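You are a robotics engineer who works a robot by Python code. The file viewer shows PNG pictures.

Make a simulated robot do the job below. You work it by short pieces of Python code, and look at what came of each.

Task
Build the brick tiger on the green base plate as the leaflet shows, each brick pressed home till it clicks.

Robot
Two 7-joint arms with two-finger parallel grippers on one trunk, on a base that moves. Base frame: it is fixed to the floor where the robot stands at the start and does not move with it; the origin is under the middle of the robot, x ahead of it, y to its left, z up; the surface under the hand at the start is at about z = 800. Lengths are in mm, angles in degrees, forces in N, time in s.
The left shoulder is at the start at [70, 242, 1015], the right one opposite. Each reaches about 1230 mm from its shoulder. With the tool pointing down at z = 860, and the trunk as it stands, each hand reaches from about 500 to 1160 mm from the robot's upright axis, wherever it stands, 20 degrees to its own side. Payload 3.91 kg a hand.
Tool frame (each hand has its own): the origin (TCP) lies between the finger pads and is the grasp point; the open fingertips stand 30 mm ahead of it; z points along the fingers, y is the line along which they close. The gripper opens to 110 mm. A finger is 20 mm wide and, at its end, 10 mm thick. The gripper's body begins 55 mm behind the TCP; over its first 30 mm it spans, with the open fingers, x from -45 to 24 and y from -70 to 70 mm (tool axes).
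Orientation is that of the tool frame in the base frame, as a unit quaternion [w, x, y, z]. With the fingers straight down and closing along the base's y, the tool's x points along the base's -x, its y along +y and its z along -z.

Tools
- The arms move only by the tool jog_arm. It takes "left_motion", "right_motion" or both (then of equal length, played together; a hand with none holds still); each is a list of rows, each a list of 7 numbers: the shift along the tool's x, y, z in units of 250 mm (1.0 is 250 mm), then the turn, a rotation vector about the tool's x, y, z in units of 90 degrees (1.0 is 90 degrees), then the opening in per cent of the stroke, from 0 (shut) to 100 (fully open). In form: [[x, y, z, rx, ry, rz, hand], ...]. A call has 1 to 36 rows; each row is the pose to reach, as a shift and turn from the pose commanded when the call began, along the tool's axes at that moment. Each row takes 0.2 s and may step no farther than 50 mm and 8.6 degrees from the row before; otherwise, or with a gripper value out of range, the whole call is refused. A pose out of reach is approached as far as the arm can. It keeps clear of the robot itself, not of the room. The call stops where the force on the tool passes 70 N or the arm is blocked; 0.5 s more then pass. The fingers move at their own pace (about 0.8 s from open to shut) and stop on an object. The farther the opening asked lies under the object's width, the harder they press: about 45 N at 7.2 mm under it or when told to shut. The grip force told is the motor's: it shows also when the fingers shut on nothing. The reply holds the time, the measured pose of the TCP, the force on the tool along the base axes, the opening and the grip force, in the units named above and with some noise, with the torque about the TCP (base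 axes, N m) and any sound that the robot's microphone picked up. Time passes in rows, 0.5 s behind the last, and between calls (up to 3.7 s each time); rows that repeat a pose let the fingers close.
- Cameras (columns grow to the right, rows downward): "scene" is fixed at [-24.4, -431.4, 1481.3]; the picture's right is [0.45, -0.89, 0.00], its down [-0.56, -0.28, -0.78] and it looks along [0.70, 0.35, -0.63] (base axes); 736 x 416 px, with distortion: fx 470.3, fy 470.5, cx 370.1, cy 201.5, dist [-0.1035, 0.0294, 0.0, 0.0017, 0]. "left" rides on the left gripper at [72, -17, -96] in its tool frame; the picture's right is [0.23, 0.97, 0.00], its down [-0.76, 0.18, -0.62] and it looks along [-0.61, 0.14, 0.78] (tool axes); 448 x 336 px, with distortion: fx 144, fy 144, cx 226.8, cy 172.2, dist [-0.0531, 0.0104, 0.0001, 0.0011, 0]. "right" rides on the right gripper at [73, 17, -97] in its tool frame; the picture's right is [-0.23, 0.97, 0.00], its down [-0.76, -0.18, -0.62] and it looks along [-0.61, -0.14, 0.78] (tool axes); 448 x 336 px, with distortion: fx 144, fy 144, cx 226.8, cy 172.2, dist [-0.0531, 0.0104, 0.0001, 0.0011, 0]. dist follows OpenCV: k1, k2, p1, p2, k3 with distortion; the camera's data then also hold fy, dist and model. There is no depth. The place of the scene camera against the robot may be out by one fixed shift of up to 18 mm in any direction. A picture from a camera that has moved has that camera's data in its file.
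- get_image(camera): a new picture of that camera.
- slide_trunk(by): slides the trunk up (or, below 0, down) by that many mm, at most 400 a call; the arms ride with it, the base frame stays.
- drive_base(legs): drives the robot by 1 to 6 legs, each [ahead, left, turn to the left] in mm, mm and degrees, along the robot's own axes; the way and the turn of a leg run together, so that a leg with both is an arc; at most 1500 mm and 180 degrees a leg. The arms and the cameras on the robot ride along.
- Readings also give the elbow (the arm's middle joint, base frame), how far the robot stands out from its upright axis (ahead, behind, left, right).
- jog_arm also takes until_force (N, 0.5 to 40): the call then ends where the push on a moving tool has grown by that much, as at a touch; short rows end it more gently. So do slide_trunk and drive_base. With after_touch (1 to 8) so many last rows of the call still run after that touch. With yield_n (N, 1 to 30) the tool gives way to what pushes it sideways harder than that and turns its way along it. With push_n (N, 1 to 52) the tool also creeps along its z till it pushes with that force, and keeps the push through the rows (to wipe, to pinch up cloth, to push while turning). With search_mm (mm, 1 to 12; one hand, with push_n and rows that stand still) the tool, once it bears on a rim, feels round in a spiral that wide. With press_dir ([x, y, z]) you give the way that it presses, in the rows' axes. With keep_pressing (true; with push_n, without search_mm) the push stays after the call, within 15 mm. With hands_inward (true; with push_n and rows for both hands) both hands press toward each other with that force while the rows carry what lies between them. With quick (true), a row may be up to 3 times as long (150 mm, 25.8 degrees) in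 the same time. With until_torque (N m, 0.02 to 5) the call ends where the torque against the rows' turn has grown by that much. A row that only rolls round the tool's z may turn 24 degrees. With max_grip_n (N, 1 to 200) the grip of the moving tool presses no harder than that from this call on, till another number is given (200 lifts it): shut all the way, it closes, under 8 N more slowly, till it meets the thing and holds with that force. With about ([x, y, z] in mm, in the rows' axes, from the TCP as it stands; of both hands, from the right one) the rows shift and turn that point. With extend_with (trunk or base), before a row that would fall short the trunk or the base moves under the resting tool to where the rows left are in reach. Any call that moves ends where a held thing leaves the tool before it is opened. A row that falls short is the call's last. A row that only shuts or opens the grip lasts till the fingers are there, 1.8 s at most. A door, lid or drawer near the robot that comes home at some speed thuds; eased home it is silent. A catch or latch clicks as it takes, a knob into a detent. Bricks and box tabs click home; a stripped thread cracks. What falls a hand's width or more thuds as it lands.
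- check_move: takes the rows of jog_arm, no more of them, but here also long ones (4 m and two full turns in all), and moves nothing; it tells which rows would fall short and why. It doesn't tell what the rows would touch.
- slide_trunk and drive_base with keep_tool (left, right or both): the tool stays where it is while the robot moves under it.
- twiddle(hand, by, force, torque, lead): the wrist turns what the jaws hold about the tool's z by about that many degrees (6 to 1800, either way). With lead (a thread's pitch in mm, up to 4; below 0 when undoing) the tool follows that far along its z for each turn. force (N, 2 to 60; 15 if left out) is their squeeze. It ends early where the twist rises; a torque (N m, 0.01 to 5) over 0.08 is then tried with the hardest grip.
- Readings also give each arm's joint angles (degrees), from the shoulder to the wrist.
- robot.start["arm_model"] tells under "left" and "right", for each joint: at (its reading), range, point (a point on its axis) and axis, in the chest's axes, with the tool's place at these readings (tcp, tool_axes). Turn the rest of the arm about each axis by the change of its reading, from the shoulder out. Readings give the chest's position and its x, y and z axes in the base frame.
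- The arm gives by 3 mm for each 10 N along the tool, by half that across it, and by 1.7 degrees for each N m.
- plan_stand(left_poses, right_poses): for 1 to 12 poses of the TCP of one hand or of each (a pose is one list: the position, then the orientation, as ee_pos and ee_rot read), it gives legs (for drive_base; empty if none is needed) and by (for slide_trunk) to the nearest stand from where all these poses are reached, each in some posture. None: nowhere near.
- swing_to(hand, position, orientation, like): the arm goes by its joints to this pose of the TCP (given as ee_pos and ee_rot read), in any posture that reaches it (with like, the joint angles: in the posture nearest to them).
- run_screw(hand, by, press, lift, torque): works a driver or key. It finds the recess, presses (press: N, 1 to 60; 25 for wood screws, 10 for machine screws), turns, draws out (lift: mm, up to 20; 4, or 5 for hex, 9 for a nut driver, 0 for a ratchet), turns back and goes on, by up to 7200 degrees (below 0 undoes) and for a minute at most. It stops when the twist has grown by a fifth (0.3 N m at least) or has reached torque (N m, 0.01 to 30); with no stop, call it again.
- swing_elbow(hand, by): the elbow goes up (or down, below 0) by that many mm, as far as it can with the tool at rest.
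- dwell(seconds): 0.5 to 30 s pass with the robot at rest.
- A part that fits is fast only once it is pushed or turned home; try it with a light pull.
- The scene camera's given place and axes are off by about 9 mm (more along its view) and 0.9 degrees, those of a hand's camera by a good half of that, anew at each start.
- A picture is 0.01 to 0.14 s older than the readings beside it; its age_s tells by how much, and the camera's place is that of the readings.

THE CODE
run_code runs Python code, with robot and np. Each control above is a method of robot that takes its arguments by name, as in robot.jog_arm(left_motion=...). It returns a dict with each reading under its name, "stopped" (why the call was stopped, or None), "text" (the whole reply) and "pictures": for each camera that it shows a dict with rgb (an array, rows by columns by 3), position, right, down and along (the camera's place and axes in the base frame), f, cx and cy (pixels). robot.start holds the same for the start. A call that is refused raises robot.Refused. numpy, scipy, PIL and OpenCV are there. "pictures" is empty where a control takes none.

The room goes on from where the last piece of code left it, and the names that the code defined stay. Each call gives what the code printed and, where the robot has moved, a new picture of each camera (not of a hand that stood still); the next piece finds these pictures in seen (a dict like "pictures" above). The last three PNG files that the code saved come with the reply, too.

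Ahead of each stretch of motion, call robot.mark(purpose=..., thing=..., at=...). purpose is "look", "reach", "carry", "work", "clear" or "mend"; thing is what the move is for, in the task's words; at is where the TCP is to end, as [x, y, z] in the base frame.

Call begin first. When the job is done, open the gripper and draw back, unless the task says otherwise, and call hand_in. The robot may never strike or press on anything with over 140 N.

Request:
begin()

```text
The code runs in /workdir/runs/start0.
time_s: 0.0
left_ee_pos: [772.0, 215.8, 1086.6]
left_ee_rot: [-0.001, 0.0, 1.0, 0.001]
left_force: [0.3, -0.6, 0.9]
left_torque: [0.01, -0.03, -0.02]
left_gripper_width: 110.1
left_finger_force: 0.0
left_joint angles: [94.7, 41.9, -66.8, 97.5, 97.1, -115.3, 57.8]
left_elbow: [492.3, 580.0, 1064.0]
right_ee_pos: [617.3, -435.1, 1109.5]
right_ee_rot: [0.0, 0.0, 1.0, 0.001]
right_force: [-0.1, 0.2, 0.3]
right_torque: [0.03, -0.01, 0.03]
right_gripper_width: 109.9
right_finger_force: 0.1
right_joint angles: [-11.2, 125.8, 23.5, 112.7, 125.6, -84.3, 32.0]
right_elbow: [169.4, -670.8, 1330.5]
trunk travel left (down, up): [-460.0, 480.0]
robot x, y, heading: [0.1, -4.4, 0.1]
stands out: [836.0, 270.0, 673.0, 774.0]
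chest position: [8.9, -1.5, 1014.3]
chest axes: [[1.0, 0.0, -0.0083], [0.0, 1.0, 0.0012], [0.0083, -0.0012, 1.0]]
at 0 s; pictures: scene, right, left
```

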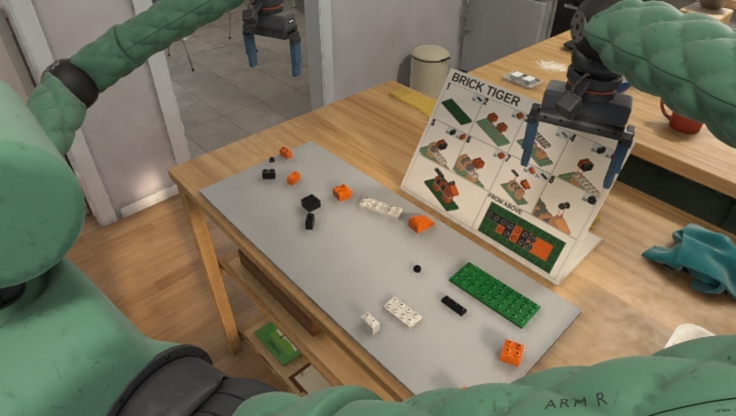

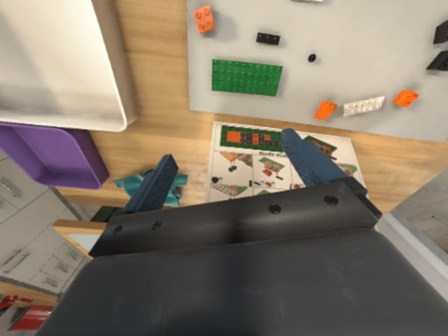

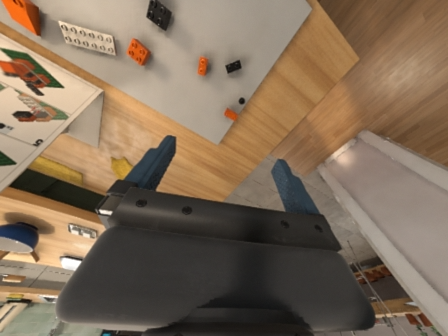

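```python
import cv2, numpy as np
from PIL import Image
print(robot.start.keys())
P=robot.start['pictures']
for k,v in P.items(): print(k,{a:b for a,b in v.items() if a!='rgb'})
def crop(p,box,s,name):
    im=p['rgb'] if isinstance(p,dict) else p
    x0,y0,x1,y1=box
    c=np.clip(im[y0:y1,x0:x1],0,255).astype(np.uint8)
    Image.fromarray(cv2.resize(c,None,fx=s,fy=s,interpolation=cv2.INTER_CUBIC)).save(name)
crop(P['scene'],(390,60,650,290),5,'a.png')
crop(P['scene'],(190,130,600,416),3,'b.png')
crop(P['right'],(170,0,448,210),5,'c.png')
print(robot.start['arm_model'])
print([m for m in dir(robot) if not m.startswith('_')])
```

```text
dict_keys(['stopped', 'text', 'time_s', 'left_ee_pos', 'left_ee_rot', 'left_force', 'left_torque', 'left_gripper_width', 'left_finger_force', 'left_joint angles', 'left_elbow', 'right_ee_pos', 'right_ee_rot', 'right_force', 'right_torque', 'right_gripper_width', 'right_finger_force', 'right_joint angles', 'right_elbow', 'trunk travel left (down, up)', 'robot x, y, heading', 'stands out', 'chest position', 'chest axes', 'pictures', 'arm_model'])
scene {'position': array([ -24.4, -431.4, 1481.3]), 'right': array([ 0.4512, -0.8924,  0.    ]), 'down': array([-0.5597, -0.283 , -0.7789]), 'along': array([ 0.6951,  0.3514, -0.6272]), 'f': 470.3, 'cx': 370.1, 'cy': 201.5, 'fy': 470.5, 'dist': array([-0.1035,  0.0294,  0.    ,  0.0017,  0.    ]), 'model': 'radial', 'age_s': 0.03}
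right {'position': array([ 543.6, -417.4, 1205.4]), 'right': array([0.2271, 0.9739, 0.0012]), 'down': array([ 0.7621, -0.1785,  0.6225]), 'along': array([ 0.6064, -0.1404, -0.7827]), 'f': 144.0, 'cx': 226.8, 'cy': 172.2, 'fy': 144.0, 'dist': array([-0.0531,  0.0104,  0.0001,  0.0011,  0.    ]), 'model': 'radial', 'age_s': 0.045}
left {'position': array([ 699.8,  197.9, 1182.3]), 'right': array([-0.2277,  0.9737,  0.0021]), 'down': array([0.7618, 0.1769, 0.6231]), 'along': array([ 0.6064,  0.1434, -0.7821]), 'f': 144.0, 'cx': 226.8, 'cy': 172.2, 'fy': 144.0, 'dist': array([-0.0531,  0.0104,  0.0001,  0.0011,  0.    ]), 'model': 'radial', 'age_s': 0.025}
{'left': {'at': [94.67, 41.92, -66.79, 97.5, 97.11, -115.32, 57.85], 'range': [[-66.0, 170.0], [-23.0, 147.0], [-147.0, 147.0], [2.0, 144.0], [-164.0, 164.0], [-115.0, 115.0], [-172.0, 172.0]], 'point': [[61.6, 157.1, 1.1], [61.6, 243.7, 1.0], [181.9, 352.1, 11.7], [483.8, 579.7, 53.3], [589.7, 478.8, 127.5], [750.8, 219.2, 275.4], [751.6, 219.1, 220.5]], 'axis': [[0.0, -1.0, 0.0012], [-0.0897, 0.0012, 0.996], [-0.7411, -0.6682, -0.0659], [0.3446, -0.2943, -0.8914], [-0.4745, 0.7647, -0.4359], [-0.8464, -0.5324, -0.0126], [-0.0156, 0.0011, 0.9999]], 'slides': [False, False, False, False, False, False, False], 'tcp': [753.7, 219.0, 85.5], 'tool_axes': [[-0.9999, -0.0002, -0.0156], [-0.0002, 1.0, -0.0011], [0.0156, -0.0011, -0.9999]]}, 'right': {'at': [-11.2, 125.85, 23.45, 112.67, 125.62, -84.26, 32.03], 'range': [[-66.0, 170.0], [-23.0, 147.0], [-147.0, 147.0], [2.0, 144.0], [-164.0, 164.0], [-115.0, 115.0], [-172.0, 172.0]], 'point': [[61.6, -154.7, 1.4], [61.6, -241.3, 1.5], [79.3, -372.7, 95.0], [156.2, -670.6, 318.6], [308.7, -610.8, 326.5], [595.6, -431.8, 296.8], [596.5, -431.9, 241.8]], 'axis': [[0.0, -1.0, 0.0012],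 [-0.9825, 0.0002, 0.1861], [0.109, -0.8099, 0.5764], [-0.2526, 0.5382, 0.8041], [0.8451, 0.5273, -0.0874], [0.5301, -0.8479, 0.0099], [0.016, -0.0016, -0.9999]], 'slides': [False, False, False, False, False, False, False], 'tcp': [598.6, -432.1, 106.9], 'tool_axes': [[-0.9999, 0.0002, -0.016], [0.0002, 1.0, -0.0016], [0.016, -0.0016, -0.9999]]}}
['Refused', 'start']
at 0 s; pictures: a.png, b.png, c.png
```

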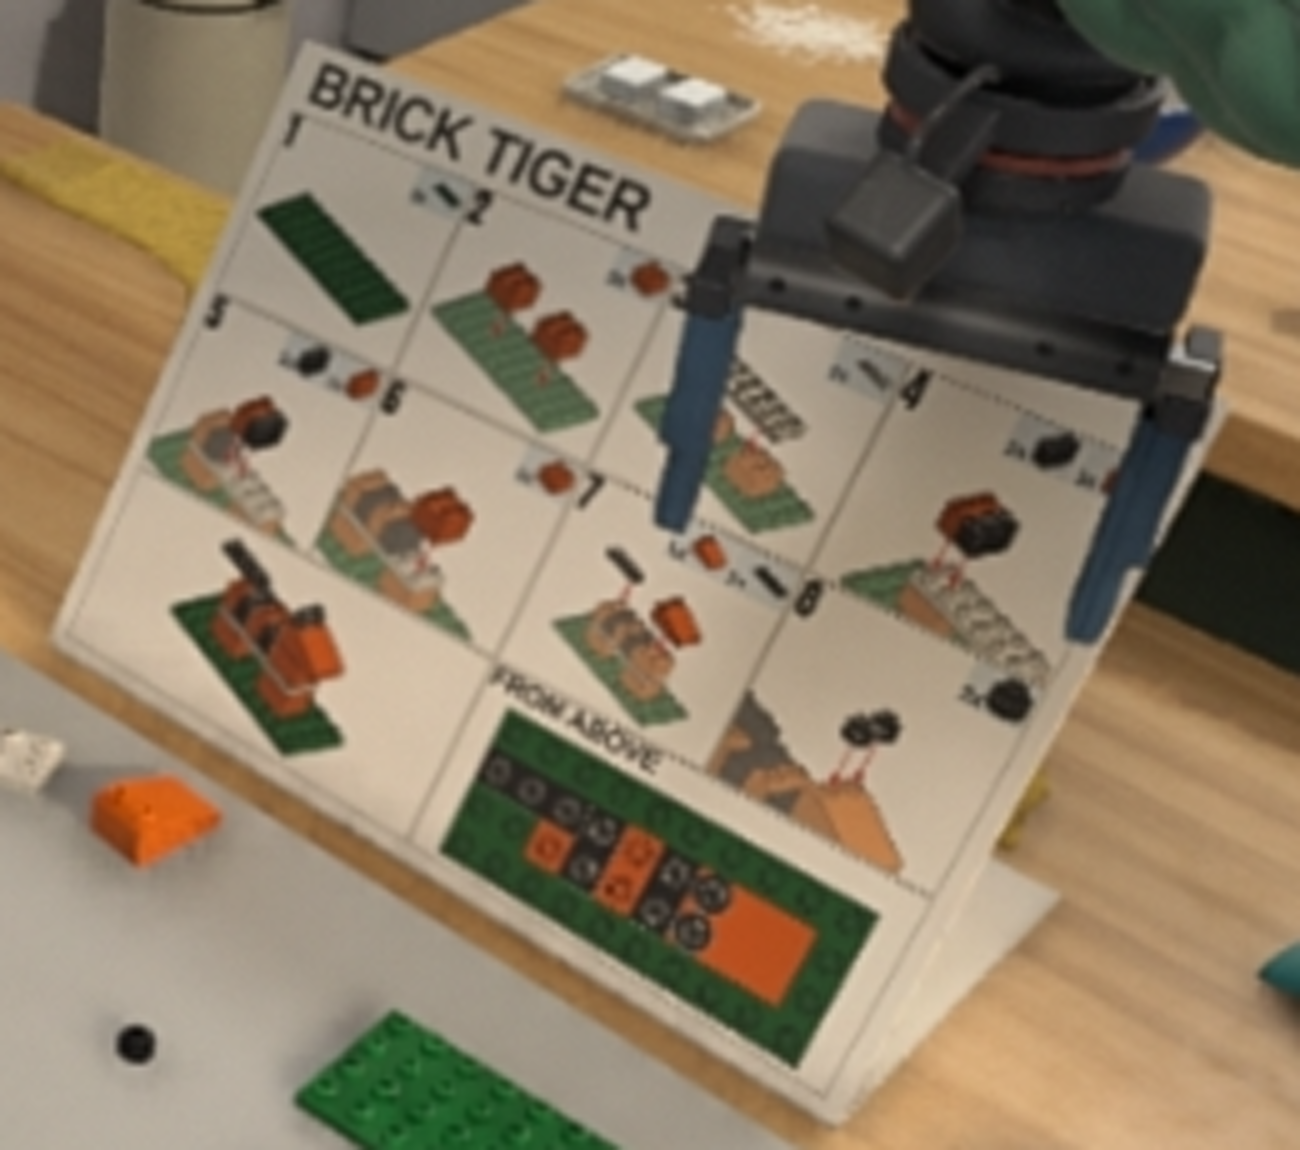

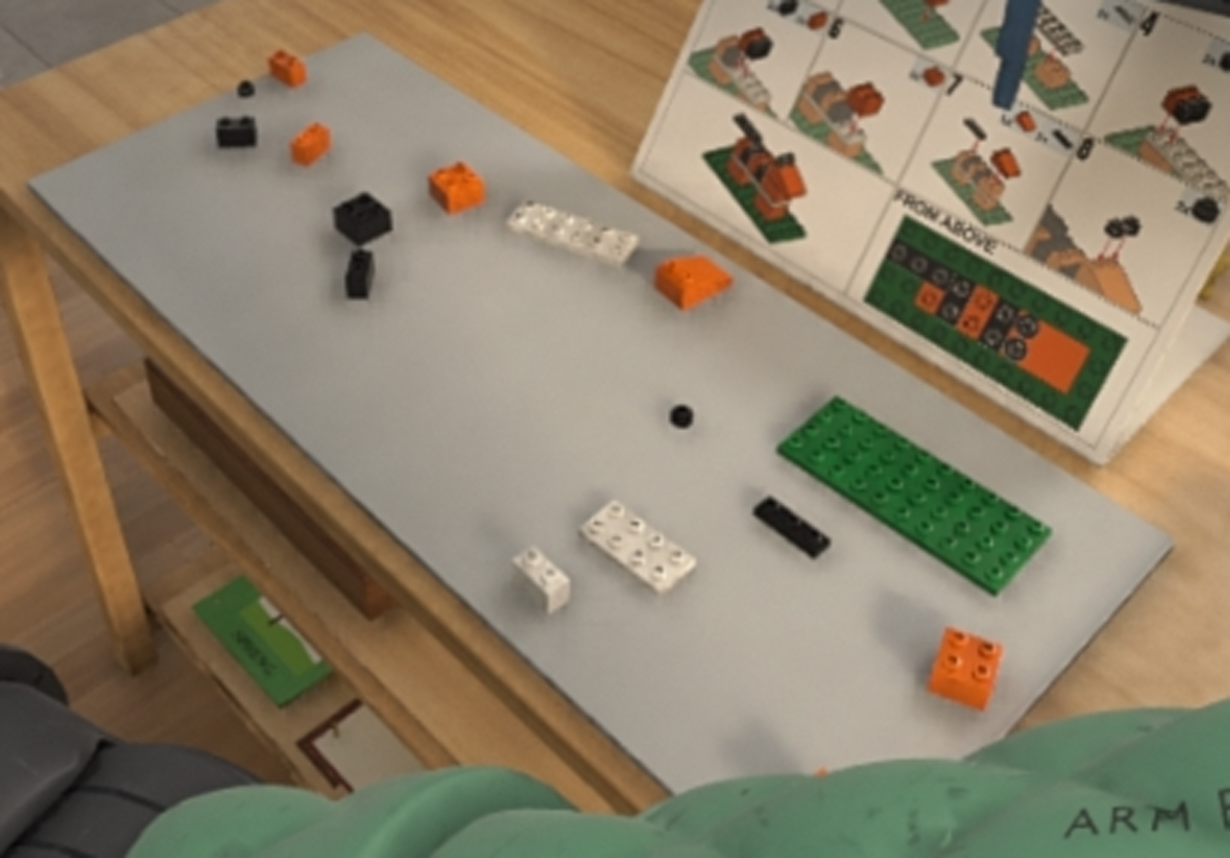

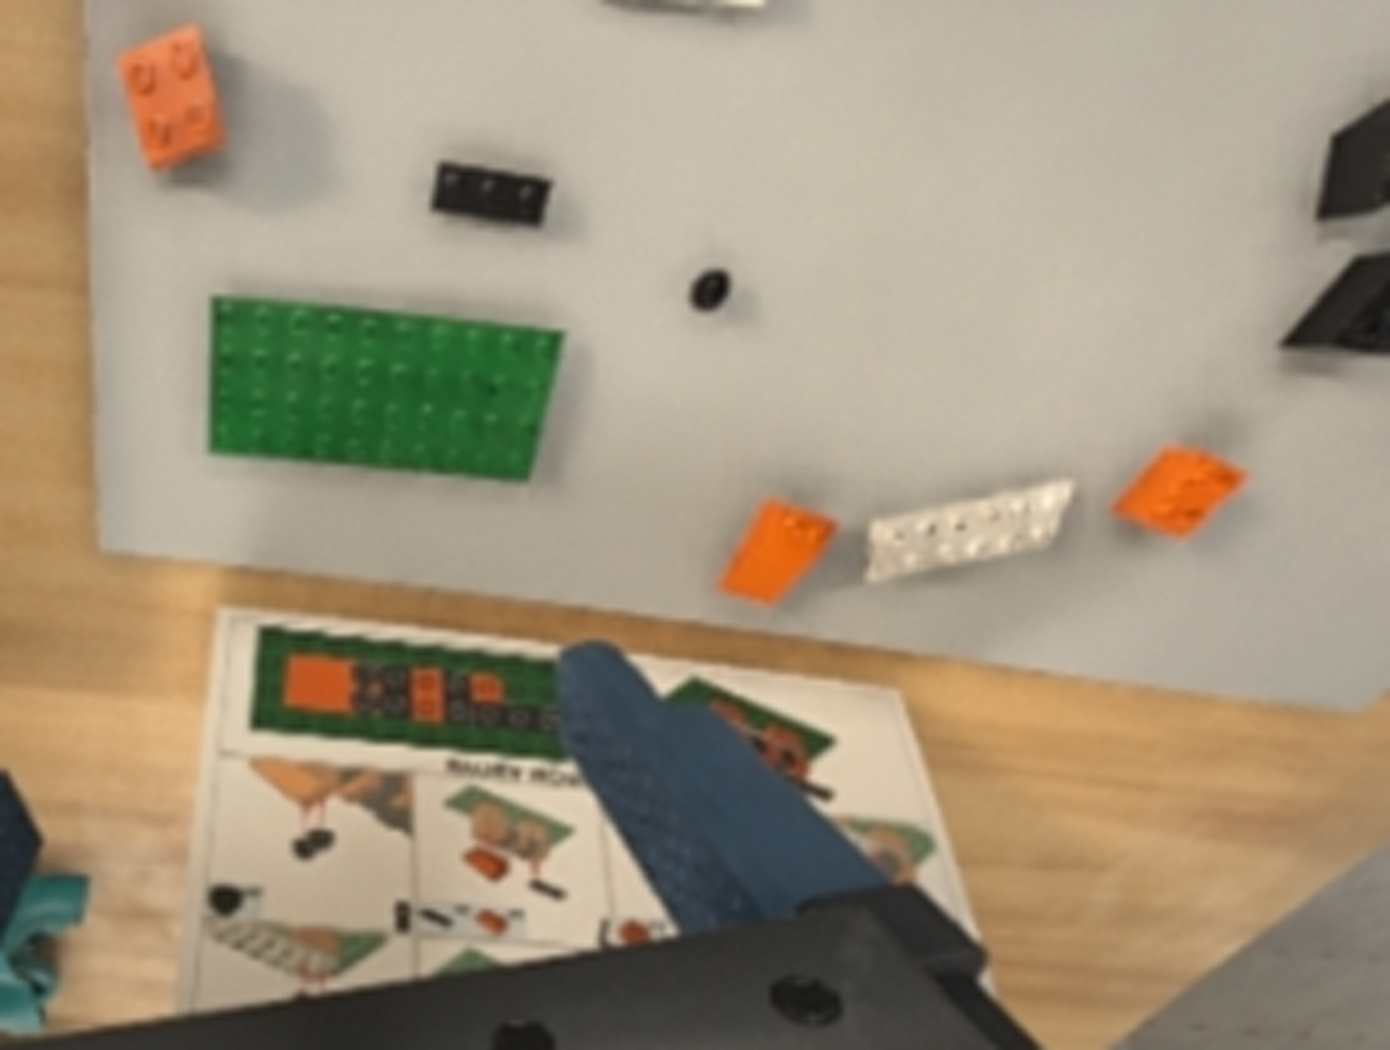

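```python
from scipy.spatial.transform import Rotation as Rot
def Rc(p): return np.array([p['right'],p['down'],p['along']],float)
def Kc(p): return np.array([[p['f'],0,p['cx']],[0,p['fy'],p['cy']],[0,0,1.]])
def proj(p,X):
    X=np.asarray(X,float); sh=X.shape[:-1]
    c=(X.reshape(-1,3)-p['position'])@Rc(p).T
    x=c[:,0]/c[:,2]; y=c[:,1]/c[:,2]
    k1,k2,p1,p2,k3=p['dist']; r2=x*x+y*y
    d=1+k1*r2+k2*r2**2+k3*r2**3
    xd=x*d+2*p1*x*y+p2*(r2+2*x*x); yd=y*d+p1*(r2+2*y*y)+2*p2*x*y
    o=np.stack([xd*p['f']+p['cx'],yd*p['fy']+p['cy']],-1)
    o[c[:,2]<=1]=-1e4
    return o.reshape(sh+(2,))
def ray(p,uv):
    uv=np.asarray(uv,float).reshape(-1,1,2)
    n=cv2.undistortPointsIter(uv,Kc(p),np.array(p['dist'],float),None,None,(3,100,1e-9)).reshape(-1,2)
    d=np.c_[n,np.ones(len(n))]@Rc(p)
    return d/np.linalg.norm(d,axis=1,keepdims=True)
def bp(p,uv,z):
    d=ray(p,uv); t=(z-p['position'][2])/d[:,2]
    return (p['position']+d*t[:,None]).squeeze()
def ortho(p,xr,yr,z,s,name=None,grid=50):
    # up = +x, right = -y
    xs=np.arange(xr[1],xr[0],-1/s); ys=np.arange(yr[1],yr[0],-1/s)
    Y,X=np.meshgrid(ys,xs)
    uv=proj(p,np.stack([X,Y,np.full_like(X,z)],-1)).astype(np.float32)
    im=cv2.remap(np.clip(p['rgb'],0,255).astype(np.uint8),uv[...,0],uv[...,1],cv2.INTER_CUBIC)
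    if grid:
        for x in range(int(np.ceil(xr[0]/grid))*grid,int(xr[1]),grid):
            r=int((xr[1]-x)*s); cv2.line(im,(0,r),(12,r),(0,0,255),1); cv2.putText(im,str(x),(14,r+4),0,0.4,(0,0,255),1)
            for y in range(int(np.ceil(yr[0]/grid))*grid,int(yr[1]),grid):
                c=int((yr[1]-y)*s); cv2.drawMarker(im,(c,r),(0,0,255),cv2.MARKER_CROSS,5)
        for y in range(int(np.ceil(yr[0]/grid))*grid,int(yr[1]),grid):
            c=int((yr[1]-y)*s); cv2.line(im,(c,0),(c,12),(0,0,255),1); cv2.putText(im,str(y),(c-14,24),0,0.4,(0,0,255),1)
    if name: Image.fromarray(im).save(name)
    return im
def snap(cam,n=1):
    ps=[]
    for i in range(n):
        r=robot.get_image(camera=cam); ps.append(r['pictures'][cam])
    p=dict(ps[-1]); p['rgb']=np.mean([q['rgb'].astype(np.float32) for q in ps],0)
    for k in ['position','right','down','along']: p[k]=np.mean([q[k] for q in ps],0)
    p['r']={k:v for k,v in r.items() if k!='pictures'}
    return p
S0=snap('scene',6); print(S0['r'])
R0=snap('right',4); L0=snap('left',4)
ortho(S0,(300,850),(-600,300),800,1.6,'a.png')
ortho(R0,(300,850),(-600,300),800,1.6,'b.png')
ortho(L0,(300,850),(-600,300),800,1.6,'c.png')
```

```text
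{'stopped': None, 'text': 'taken', 'taken': ''}
at 0 s; pictures: a.png, b.png, c.png
```

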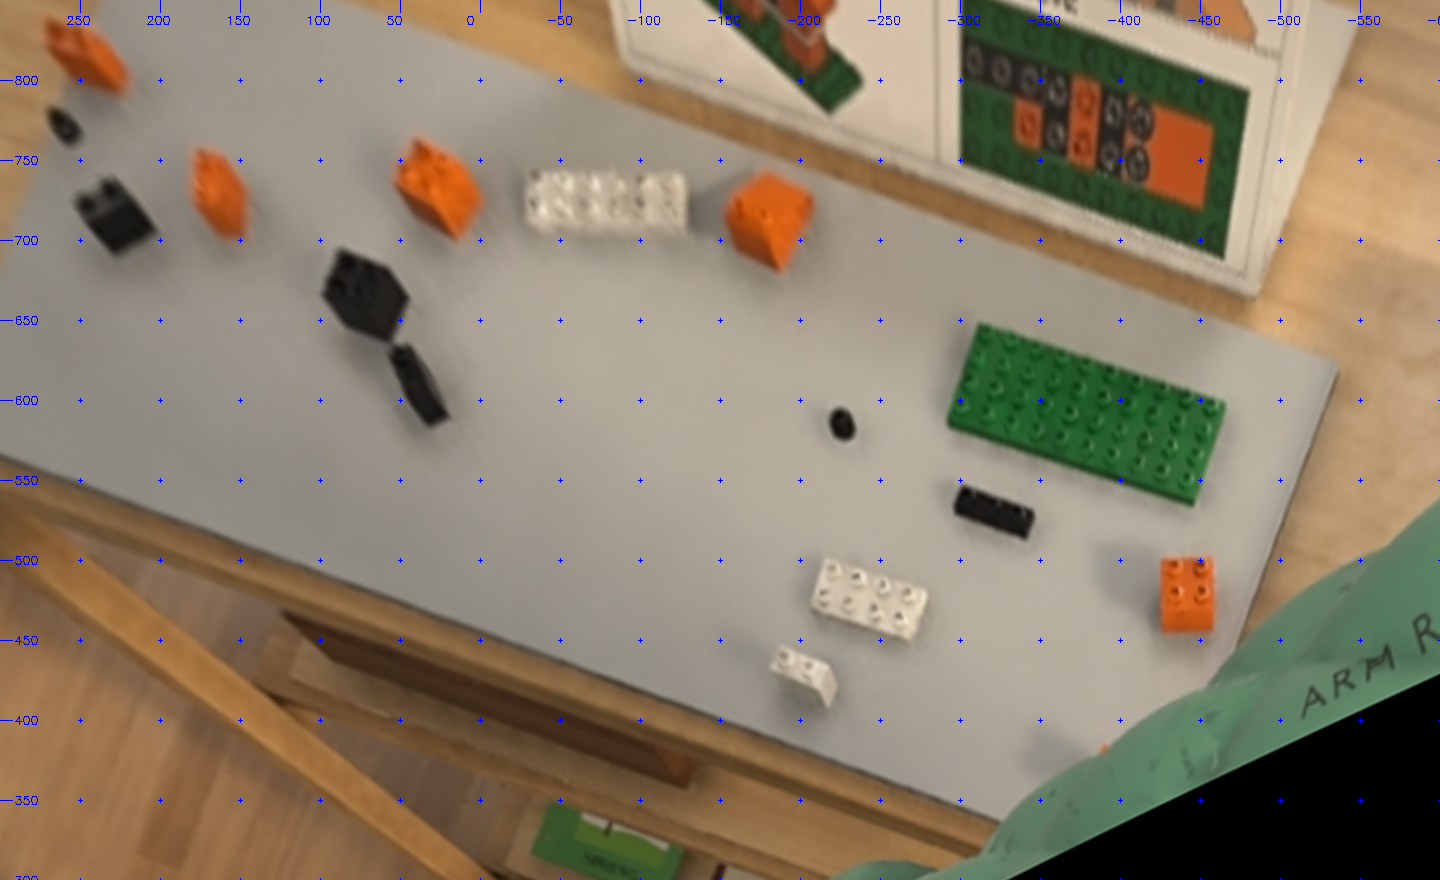

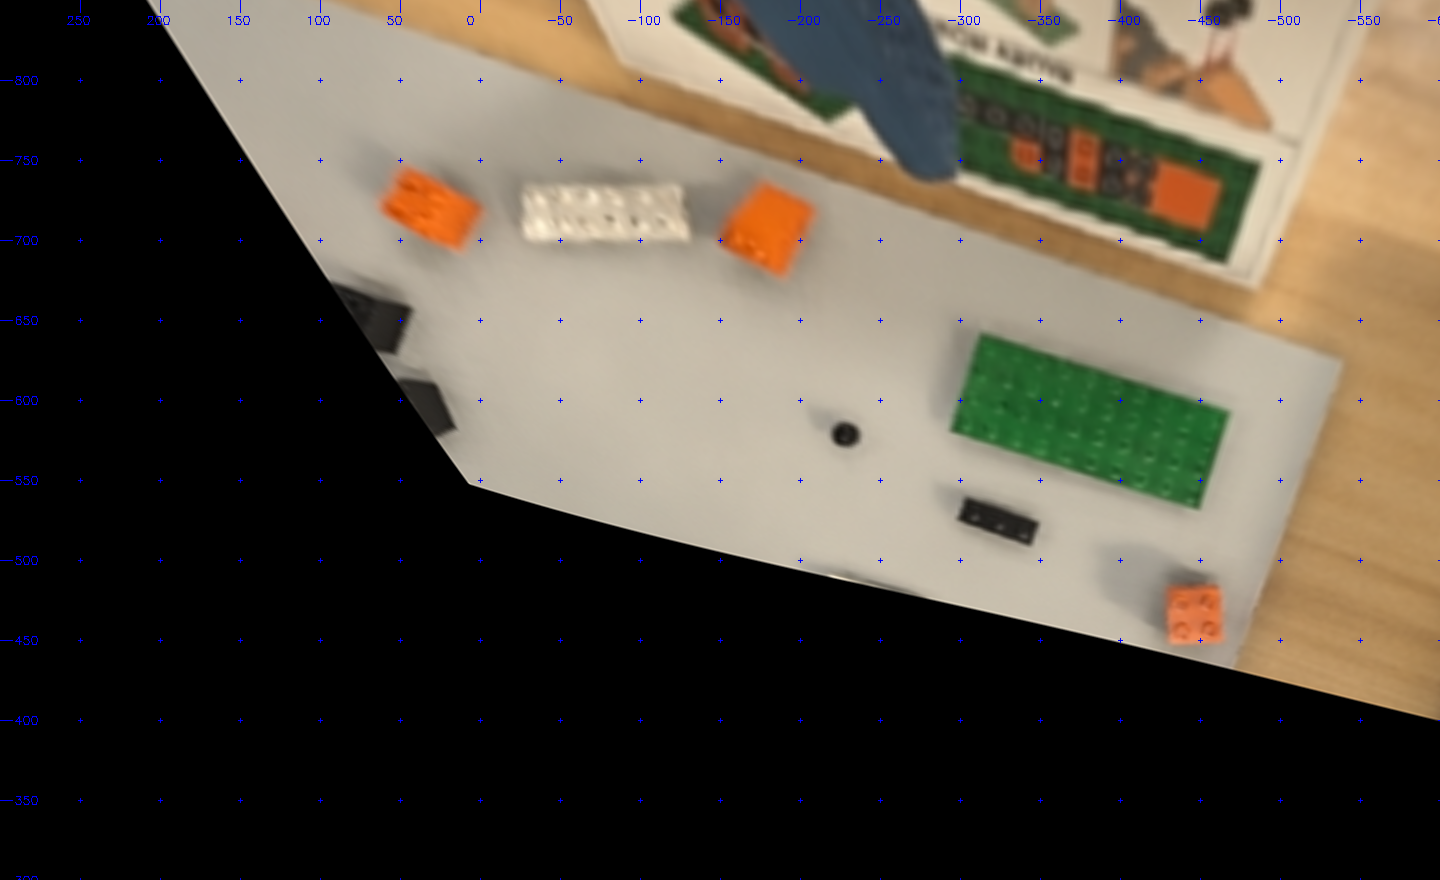

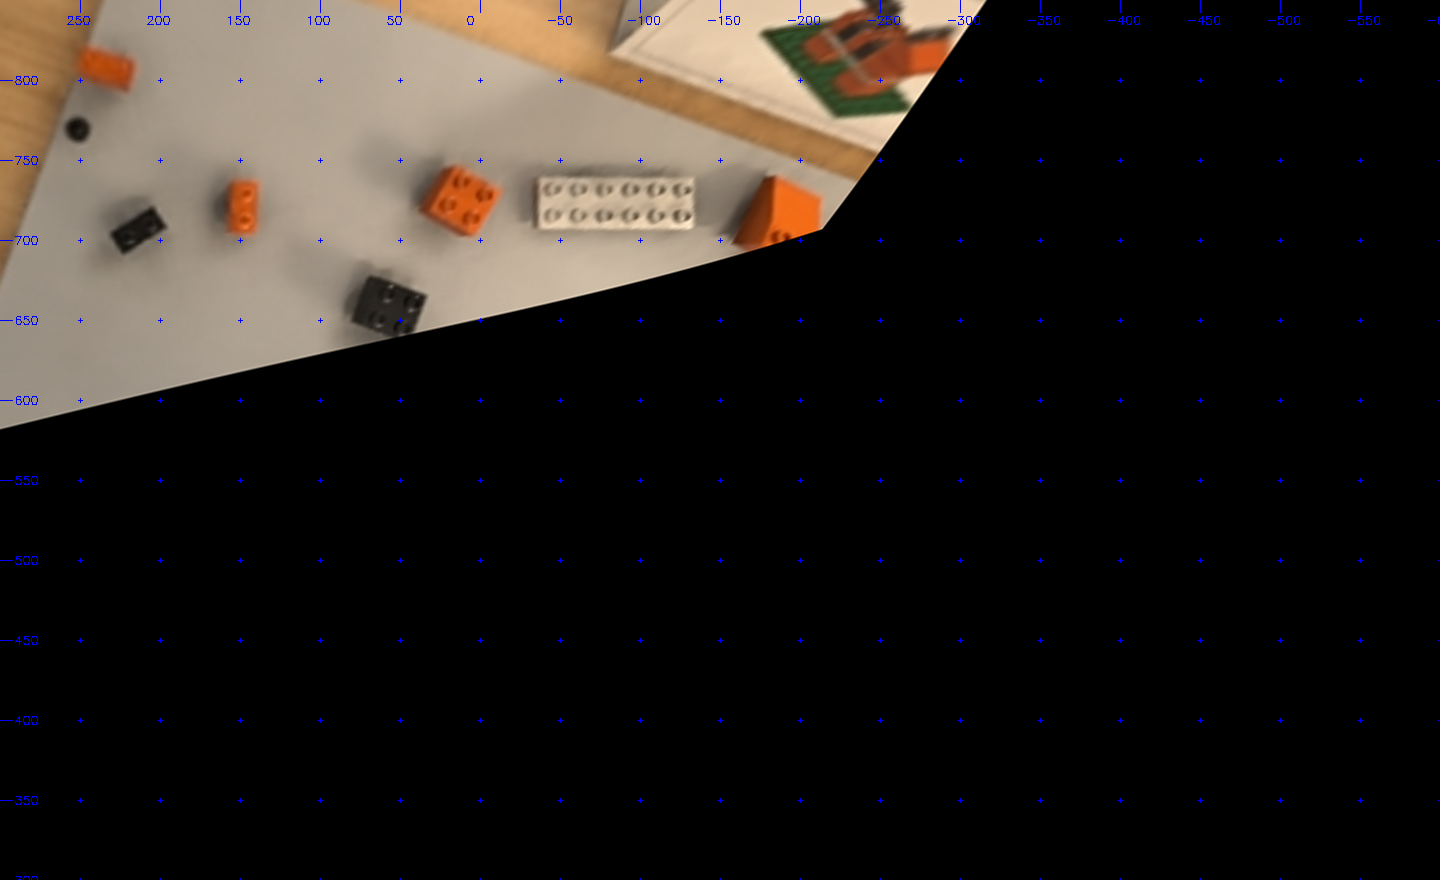

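```python
def und(p,uv):
    return cv2.undistortPointsIter(np.asarray(uv,float).reshape(-1,1,2),Kc(p),np.array(p['dist'],float),None,None,(3,100,1e-9)).reshape(-1,2)
cs=np.array([[451,67.8],[635.6,139.3],[557,284.5],[400.3,187.6]])
BL=bp(S0,cs[3],800);BR=bp(S0,cs[2],800);print(BL,BR,np.linalg.norm(BL-BR))
ex=(BR-BL)/np.linalg.norm(BR-BL)
d=ray(S0,cs[0])[0]; t=(BL-S0['position'])@ex/(d@ex); TL=S0['position']+t*d; print(TL,np.linalg.norm(TL-BL))
d=ray(S0,cs[1])[0]; t=(BR-S0['position'])@ex/(d@ex); TR=S0['position']+t*d; print(TR)
def rect(p,cs,W,H,s,box=None):
    Hm=cv2.getPerspectiveTransform(np.float32([[0,0],[W,0],[W,H],[0,H]]),np.float32(und(p,cs)))
    if box is None: box=(0,0,W,H)
    U,V=np.meshgrid(np.arange(box[0],box[2],1/s),np.arange(box[1],box[3],1/s))
    q=np.stack([U,V,np.ones_like(U)],-1)@Hm.T; q=q/q[...,2:]
    uv=proj(p,p['position']+100*q@np.linalg.inv(Rc(p).T)).astype(np.float32)
    return np.clip(cv2.remap(p['rgb'].astype(np.float32),uv[...,0],uv[...,1],cv2.INTER_LANCZOS4),0,255).astype(np.uint8)
Image.fromarray(rect(S0,cs,420,300,3.6)).save('a.png')
```

```text
[810.75119964 -90.34657035 800.        ] [ 665.68377986 -484.84797017  800.        ] 420.32833682804255
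[ 950.32595101 -141.67148087 1060.34272169] 299.82276497129266
[ 801.53174165 -534.80245273 1065.2680854 ]
at 0 s; pictures: a.png
```

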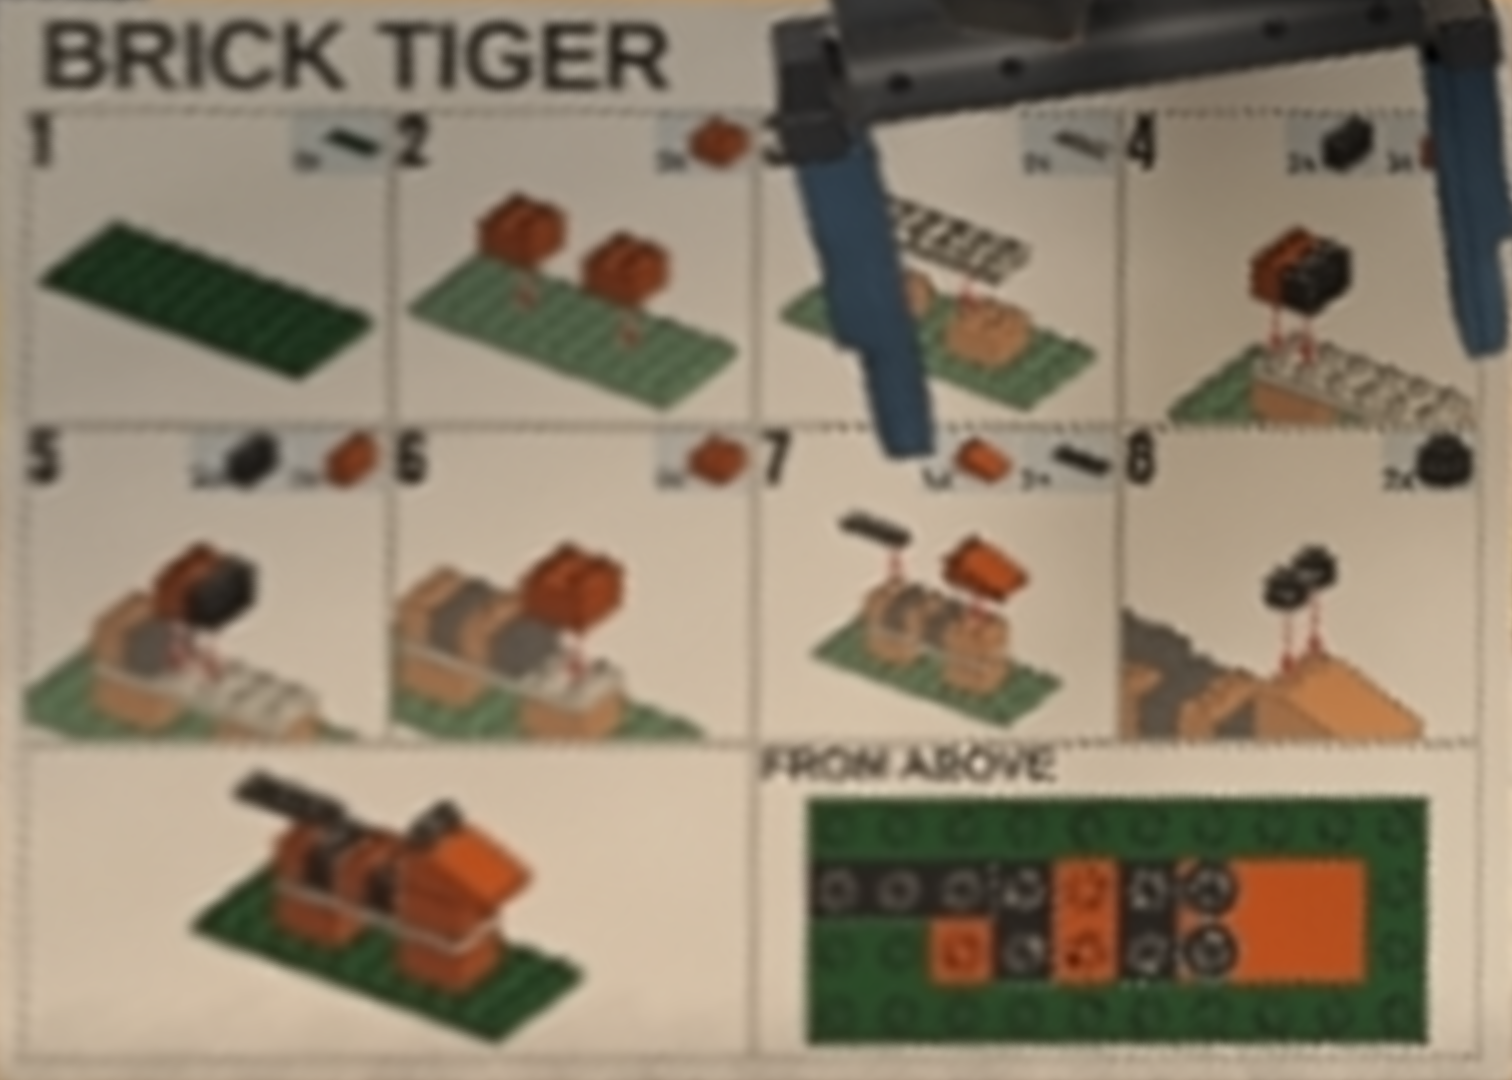

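```python
Image.fromarray(rect(S0,cs,420,300,10,(105,30,215,120))).save('a.png')
crop(R0,(90,110,390,250),5,'b.png')
crop(S0,(225,0,325,90),10,'c.png')
```

```text
at 0 s; pictures: a.png, b.png, c.png
```

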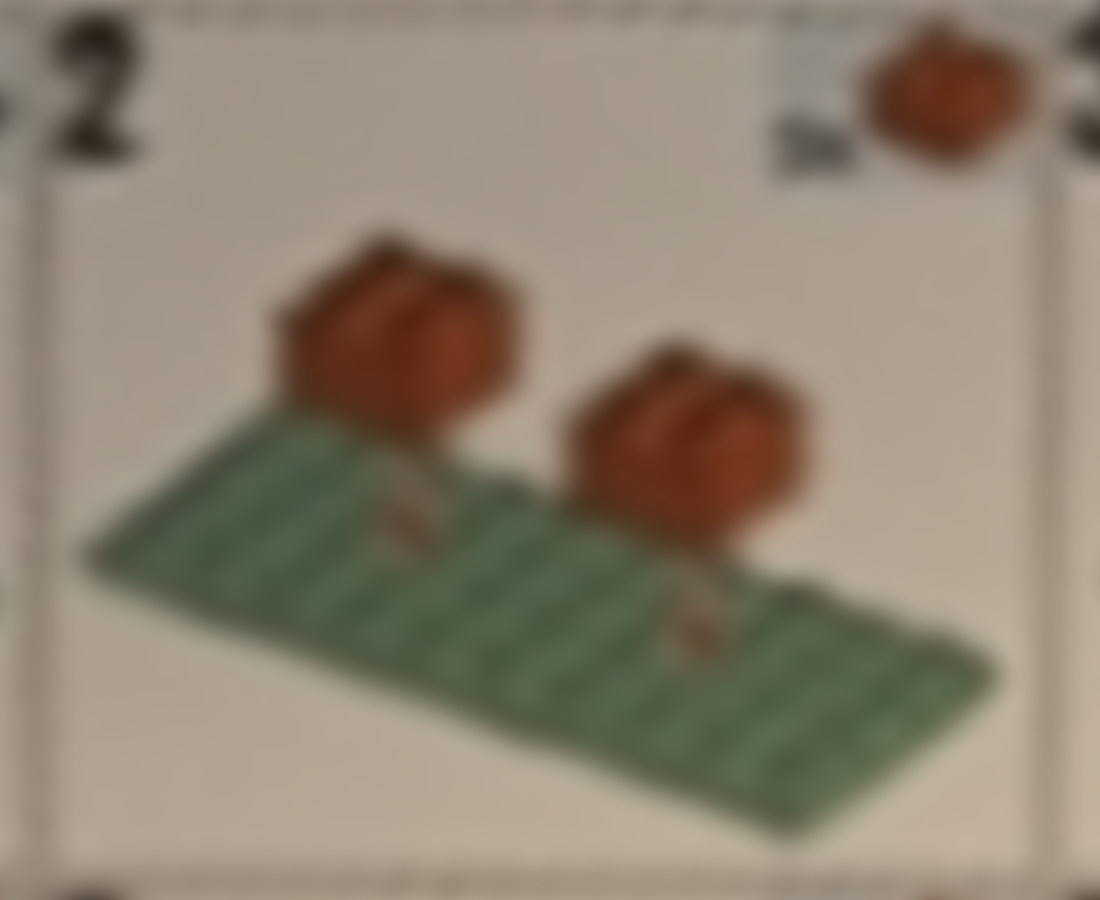

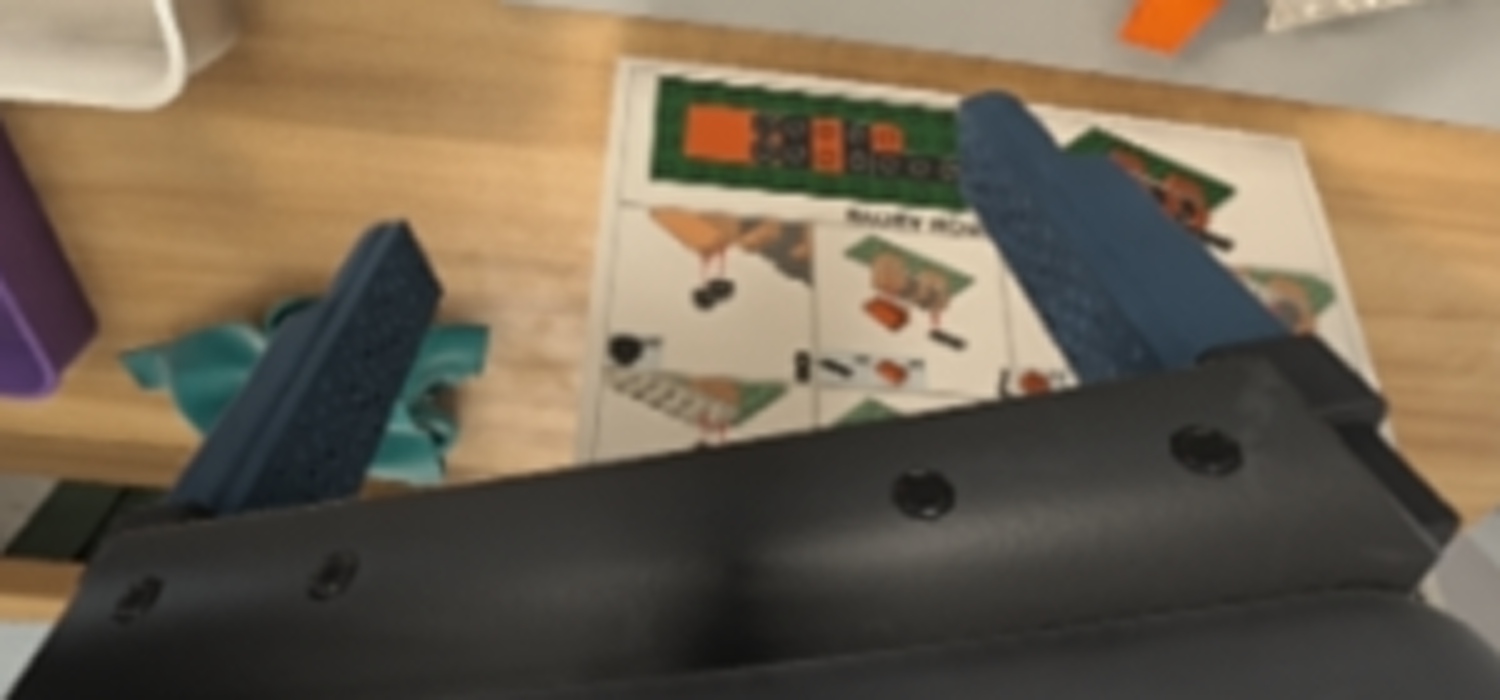

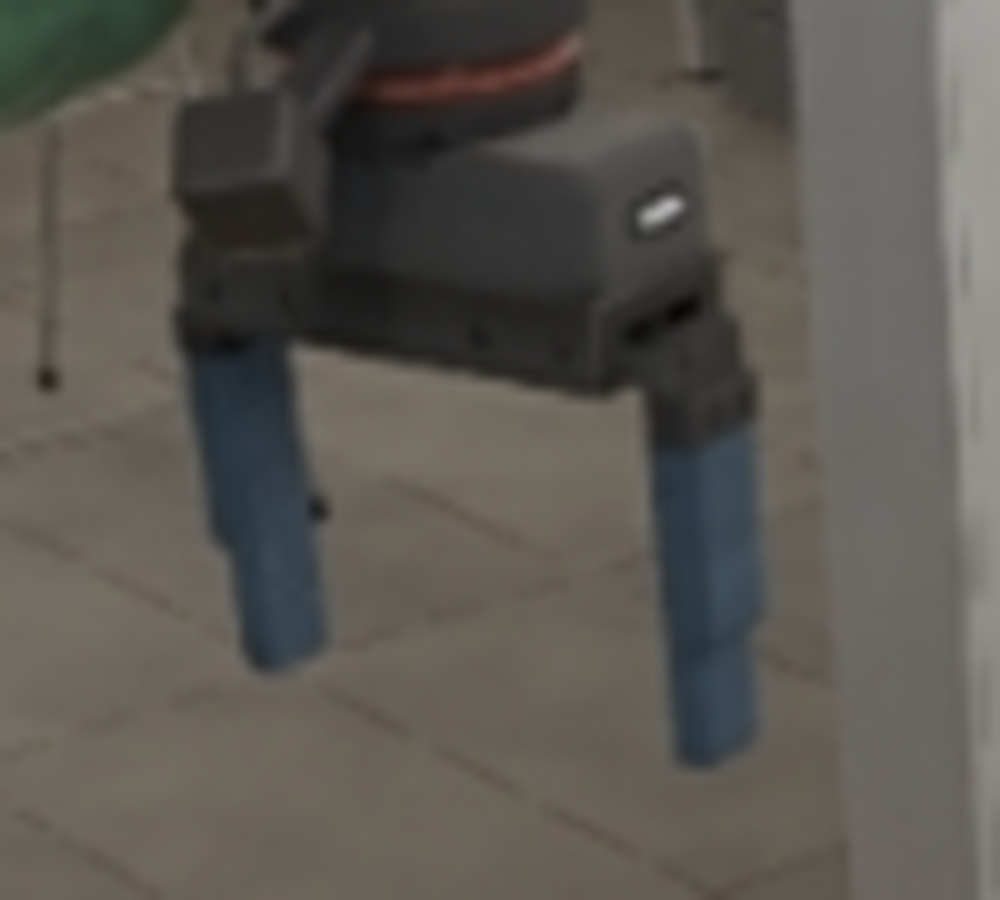

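```python
def q2R(q): return Rot.from_quat([q[1],q[2],q[3],q[0]]).as_matrix()
st=robot.start
MNT={}
for h in ['left','right']:
    R=q2R(st[h+'_ee_rot']); p=np.array(st[h+'_ee_pos']); c=st['pictures'][h]
    u,s_,vt=np.linalg.svd(Rc(c)@R)
    MNT[h]=(R.T@(c['position']-p),u@vt)
    print(h,st[h+'_ee_pos'],st[h+'_ee_rot'],MNT[h])
for i in range(4):
    c=robot.get_image(camera='right')['pictures']['right']; print(c['position'],c['right'],c['down'])
def toolcam(p,h,d=np.zeros(6)):
    q=dict(p); t,R=MNT[h]; R=R@Rot.from_rotvec(np.radians(d[3:])).as_matrix().T
    q['position']=t+d[:3]; q['right'],q['down'],q['along']=R; return q
def overlay(p,segs,box,s,name=None,gain=1.0,gam=1.0):
    x0,y0,x1,y1=box
    c=np.clip(255*(np.clip(p['rgb'][y0:y1,x0:x1],0,255)/255)**gam*gain,0,255).astype(np.uint8)
    im=cv2.resize(c,None,fx=s,fy=s,interpolation=cv2.INTER_CUBIC)
    for sg in segs:
        sg=np.asarray(sg,float)
        pts=np.concatenate([np.linspace(sg[i],sg[i+1],6) for i in range(len(sg)-1)])
        uv=(proj(p,pts)-[x0,y0]+0.5)*s-0.5
        cv2.polylines(im,[np.int32(uv*16)],False,(0,255,255),1,cv2.LINE_AA,4)
    if name: Image.fromarray(im).save(name)
    return im
def fingersegs(w):
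    o=[]
    for sg in (-1,1):
        y=sg*w/2; y2=sg*(w/2+10)
        o+=[[[10,y,-40],[10,y,30],[-10,y,30],[-10,y,-40]],[[10,y,30],[10,y2,30],[10,y2,0]]]
    return o
overlay(toolcam(R0,'right'),fingersegs(110),(100,110,380,240),5,'a.png',gam=0.7)
overlay(toolcam(L0,'left'),fingersegs(110),(80,110,360,240),5,'b.png',gam=0.7)
```

```text
left [772.0, 215.8, 1086.6] [-0.001, 0.0, 1.0, 0.001] (array([ 72.39129102, -17.70870898, -95.59101742]), array([[ 2.27716365e-01,  9.73727437e-01,  3.67801181e-04],
       [-7.60607611e-01,  1.78111875e-01, -6.24301388e-01],
       [-6.07964900e-01,  1.41883891e-01,  7.81183488e-01]]))
right [617.3, -435.1, 1109.5] [0.0, 0.0, 1.0, 0.001] (array([ 73.7       ,  17.89176441, -95.86440824]), array([[-2.27089899e-01,  9.73873529e-01,  7.26050911e-04],
       [-7.62049254e-01, -1.77231955e-01, -6.22791915e-01],
       [-6.06391880e-01, -1.41983039e-01,  7.82387183e-01]]))
[ 543.6 -417.4 1205.4] [0.2271 0.9739 0.0012] [ 0.7621 -0.1785  0.6225]
[ 543.6 -417.4 1205.4] [0.2271 0.9739 0.0012] [ 0.7621 -0.1785  0.6225]
[ 543.6 -417.4 1205.4] [0.2271 0.9739 0.0012] [ 0.7621 -0.1785  0.6225]
[ 543.6 -417.4 1205.4] [0.2271 0.9739 0.0012] [ 0.7621 -0.1785  0.6225]
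at 0 s; pictures: a.png, b.png
```

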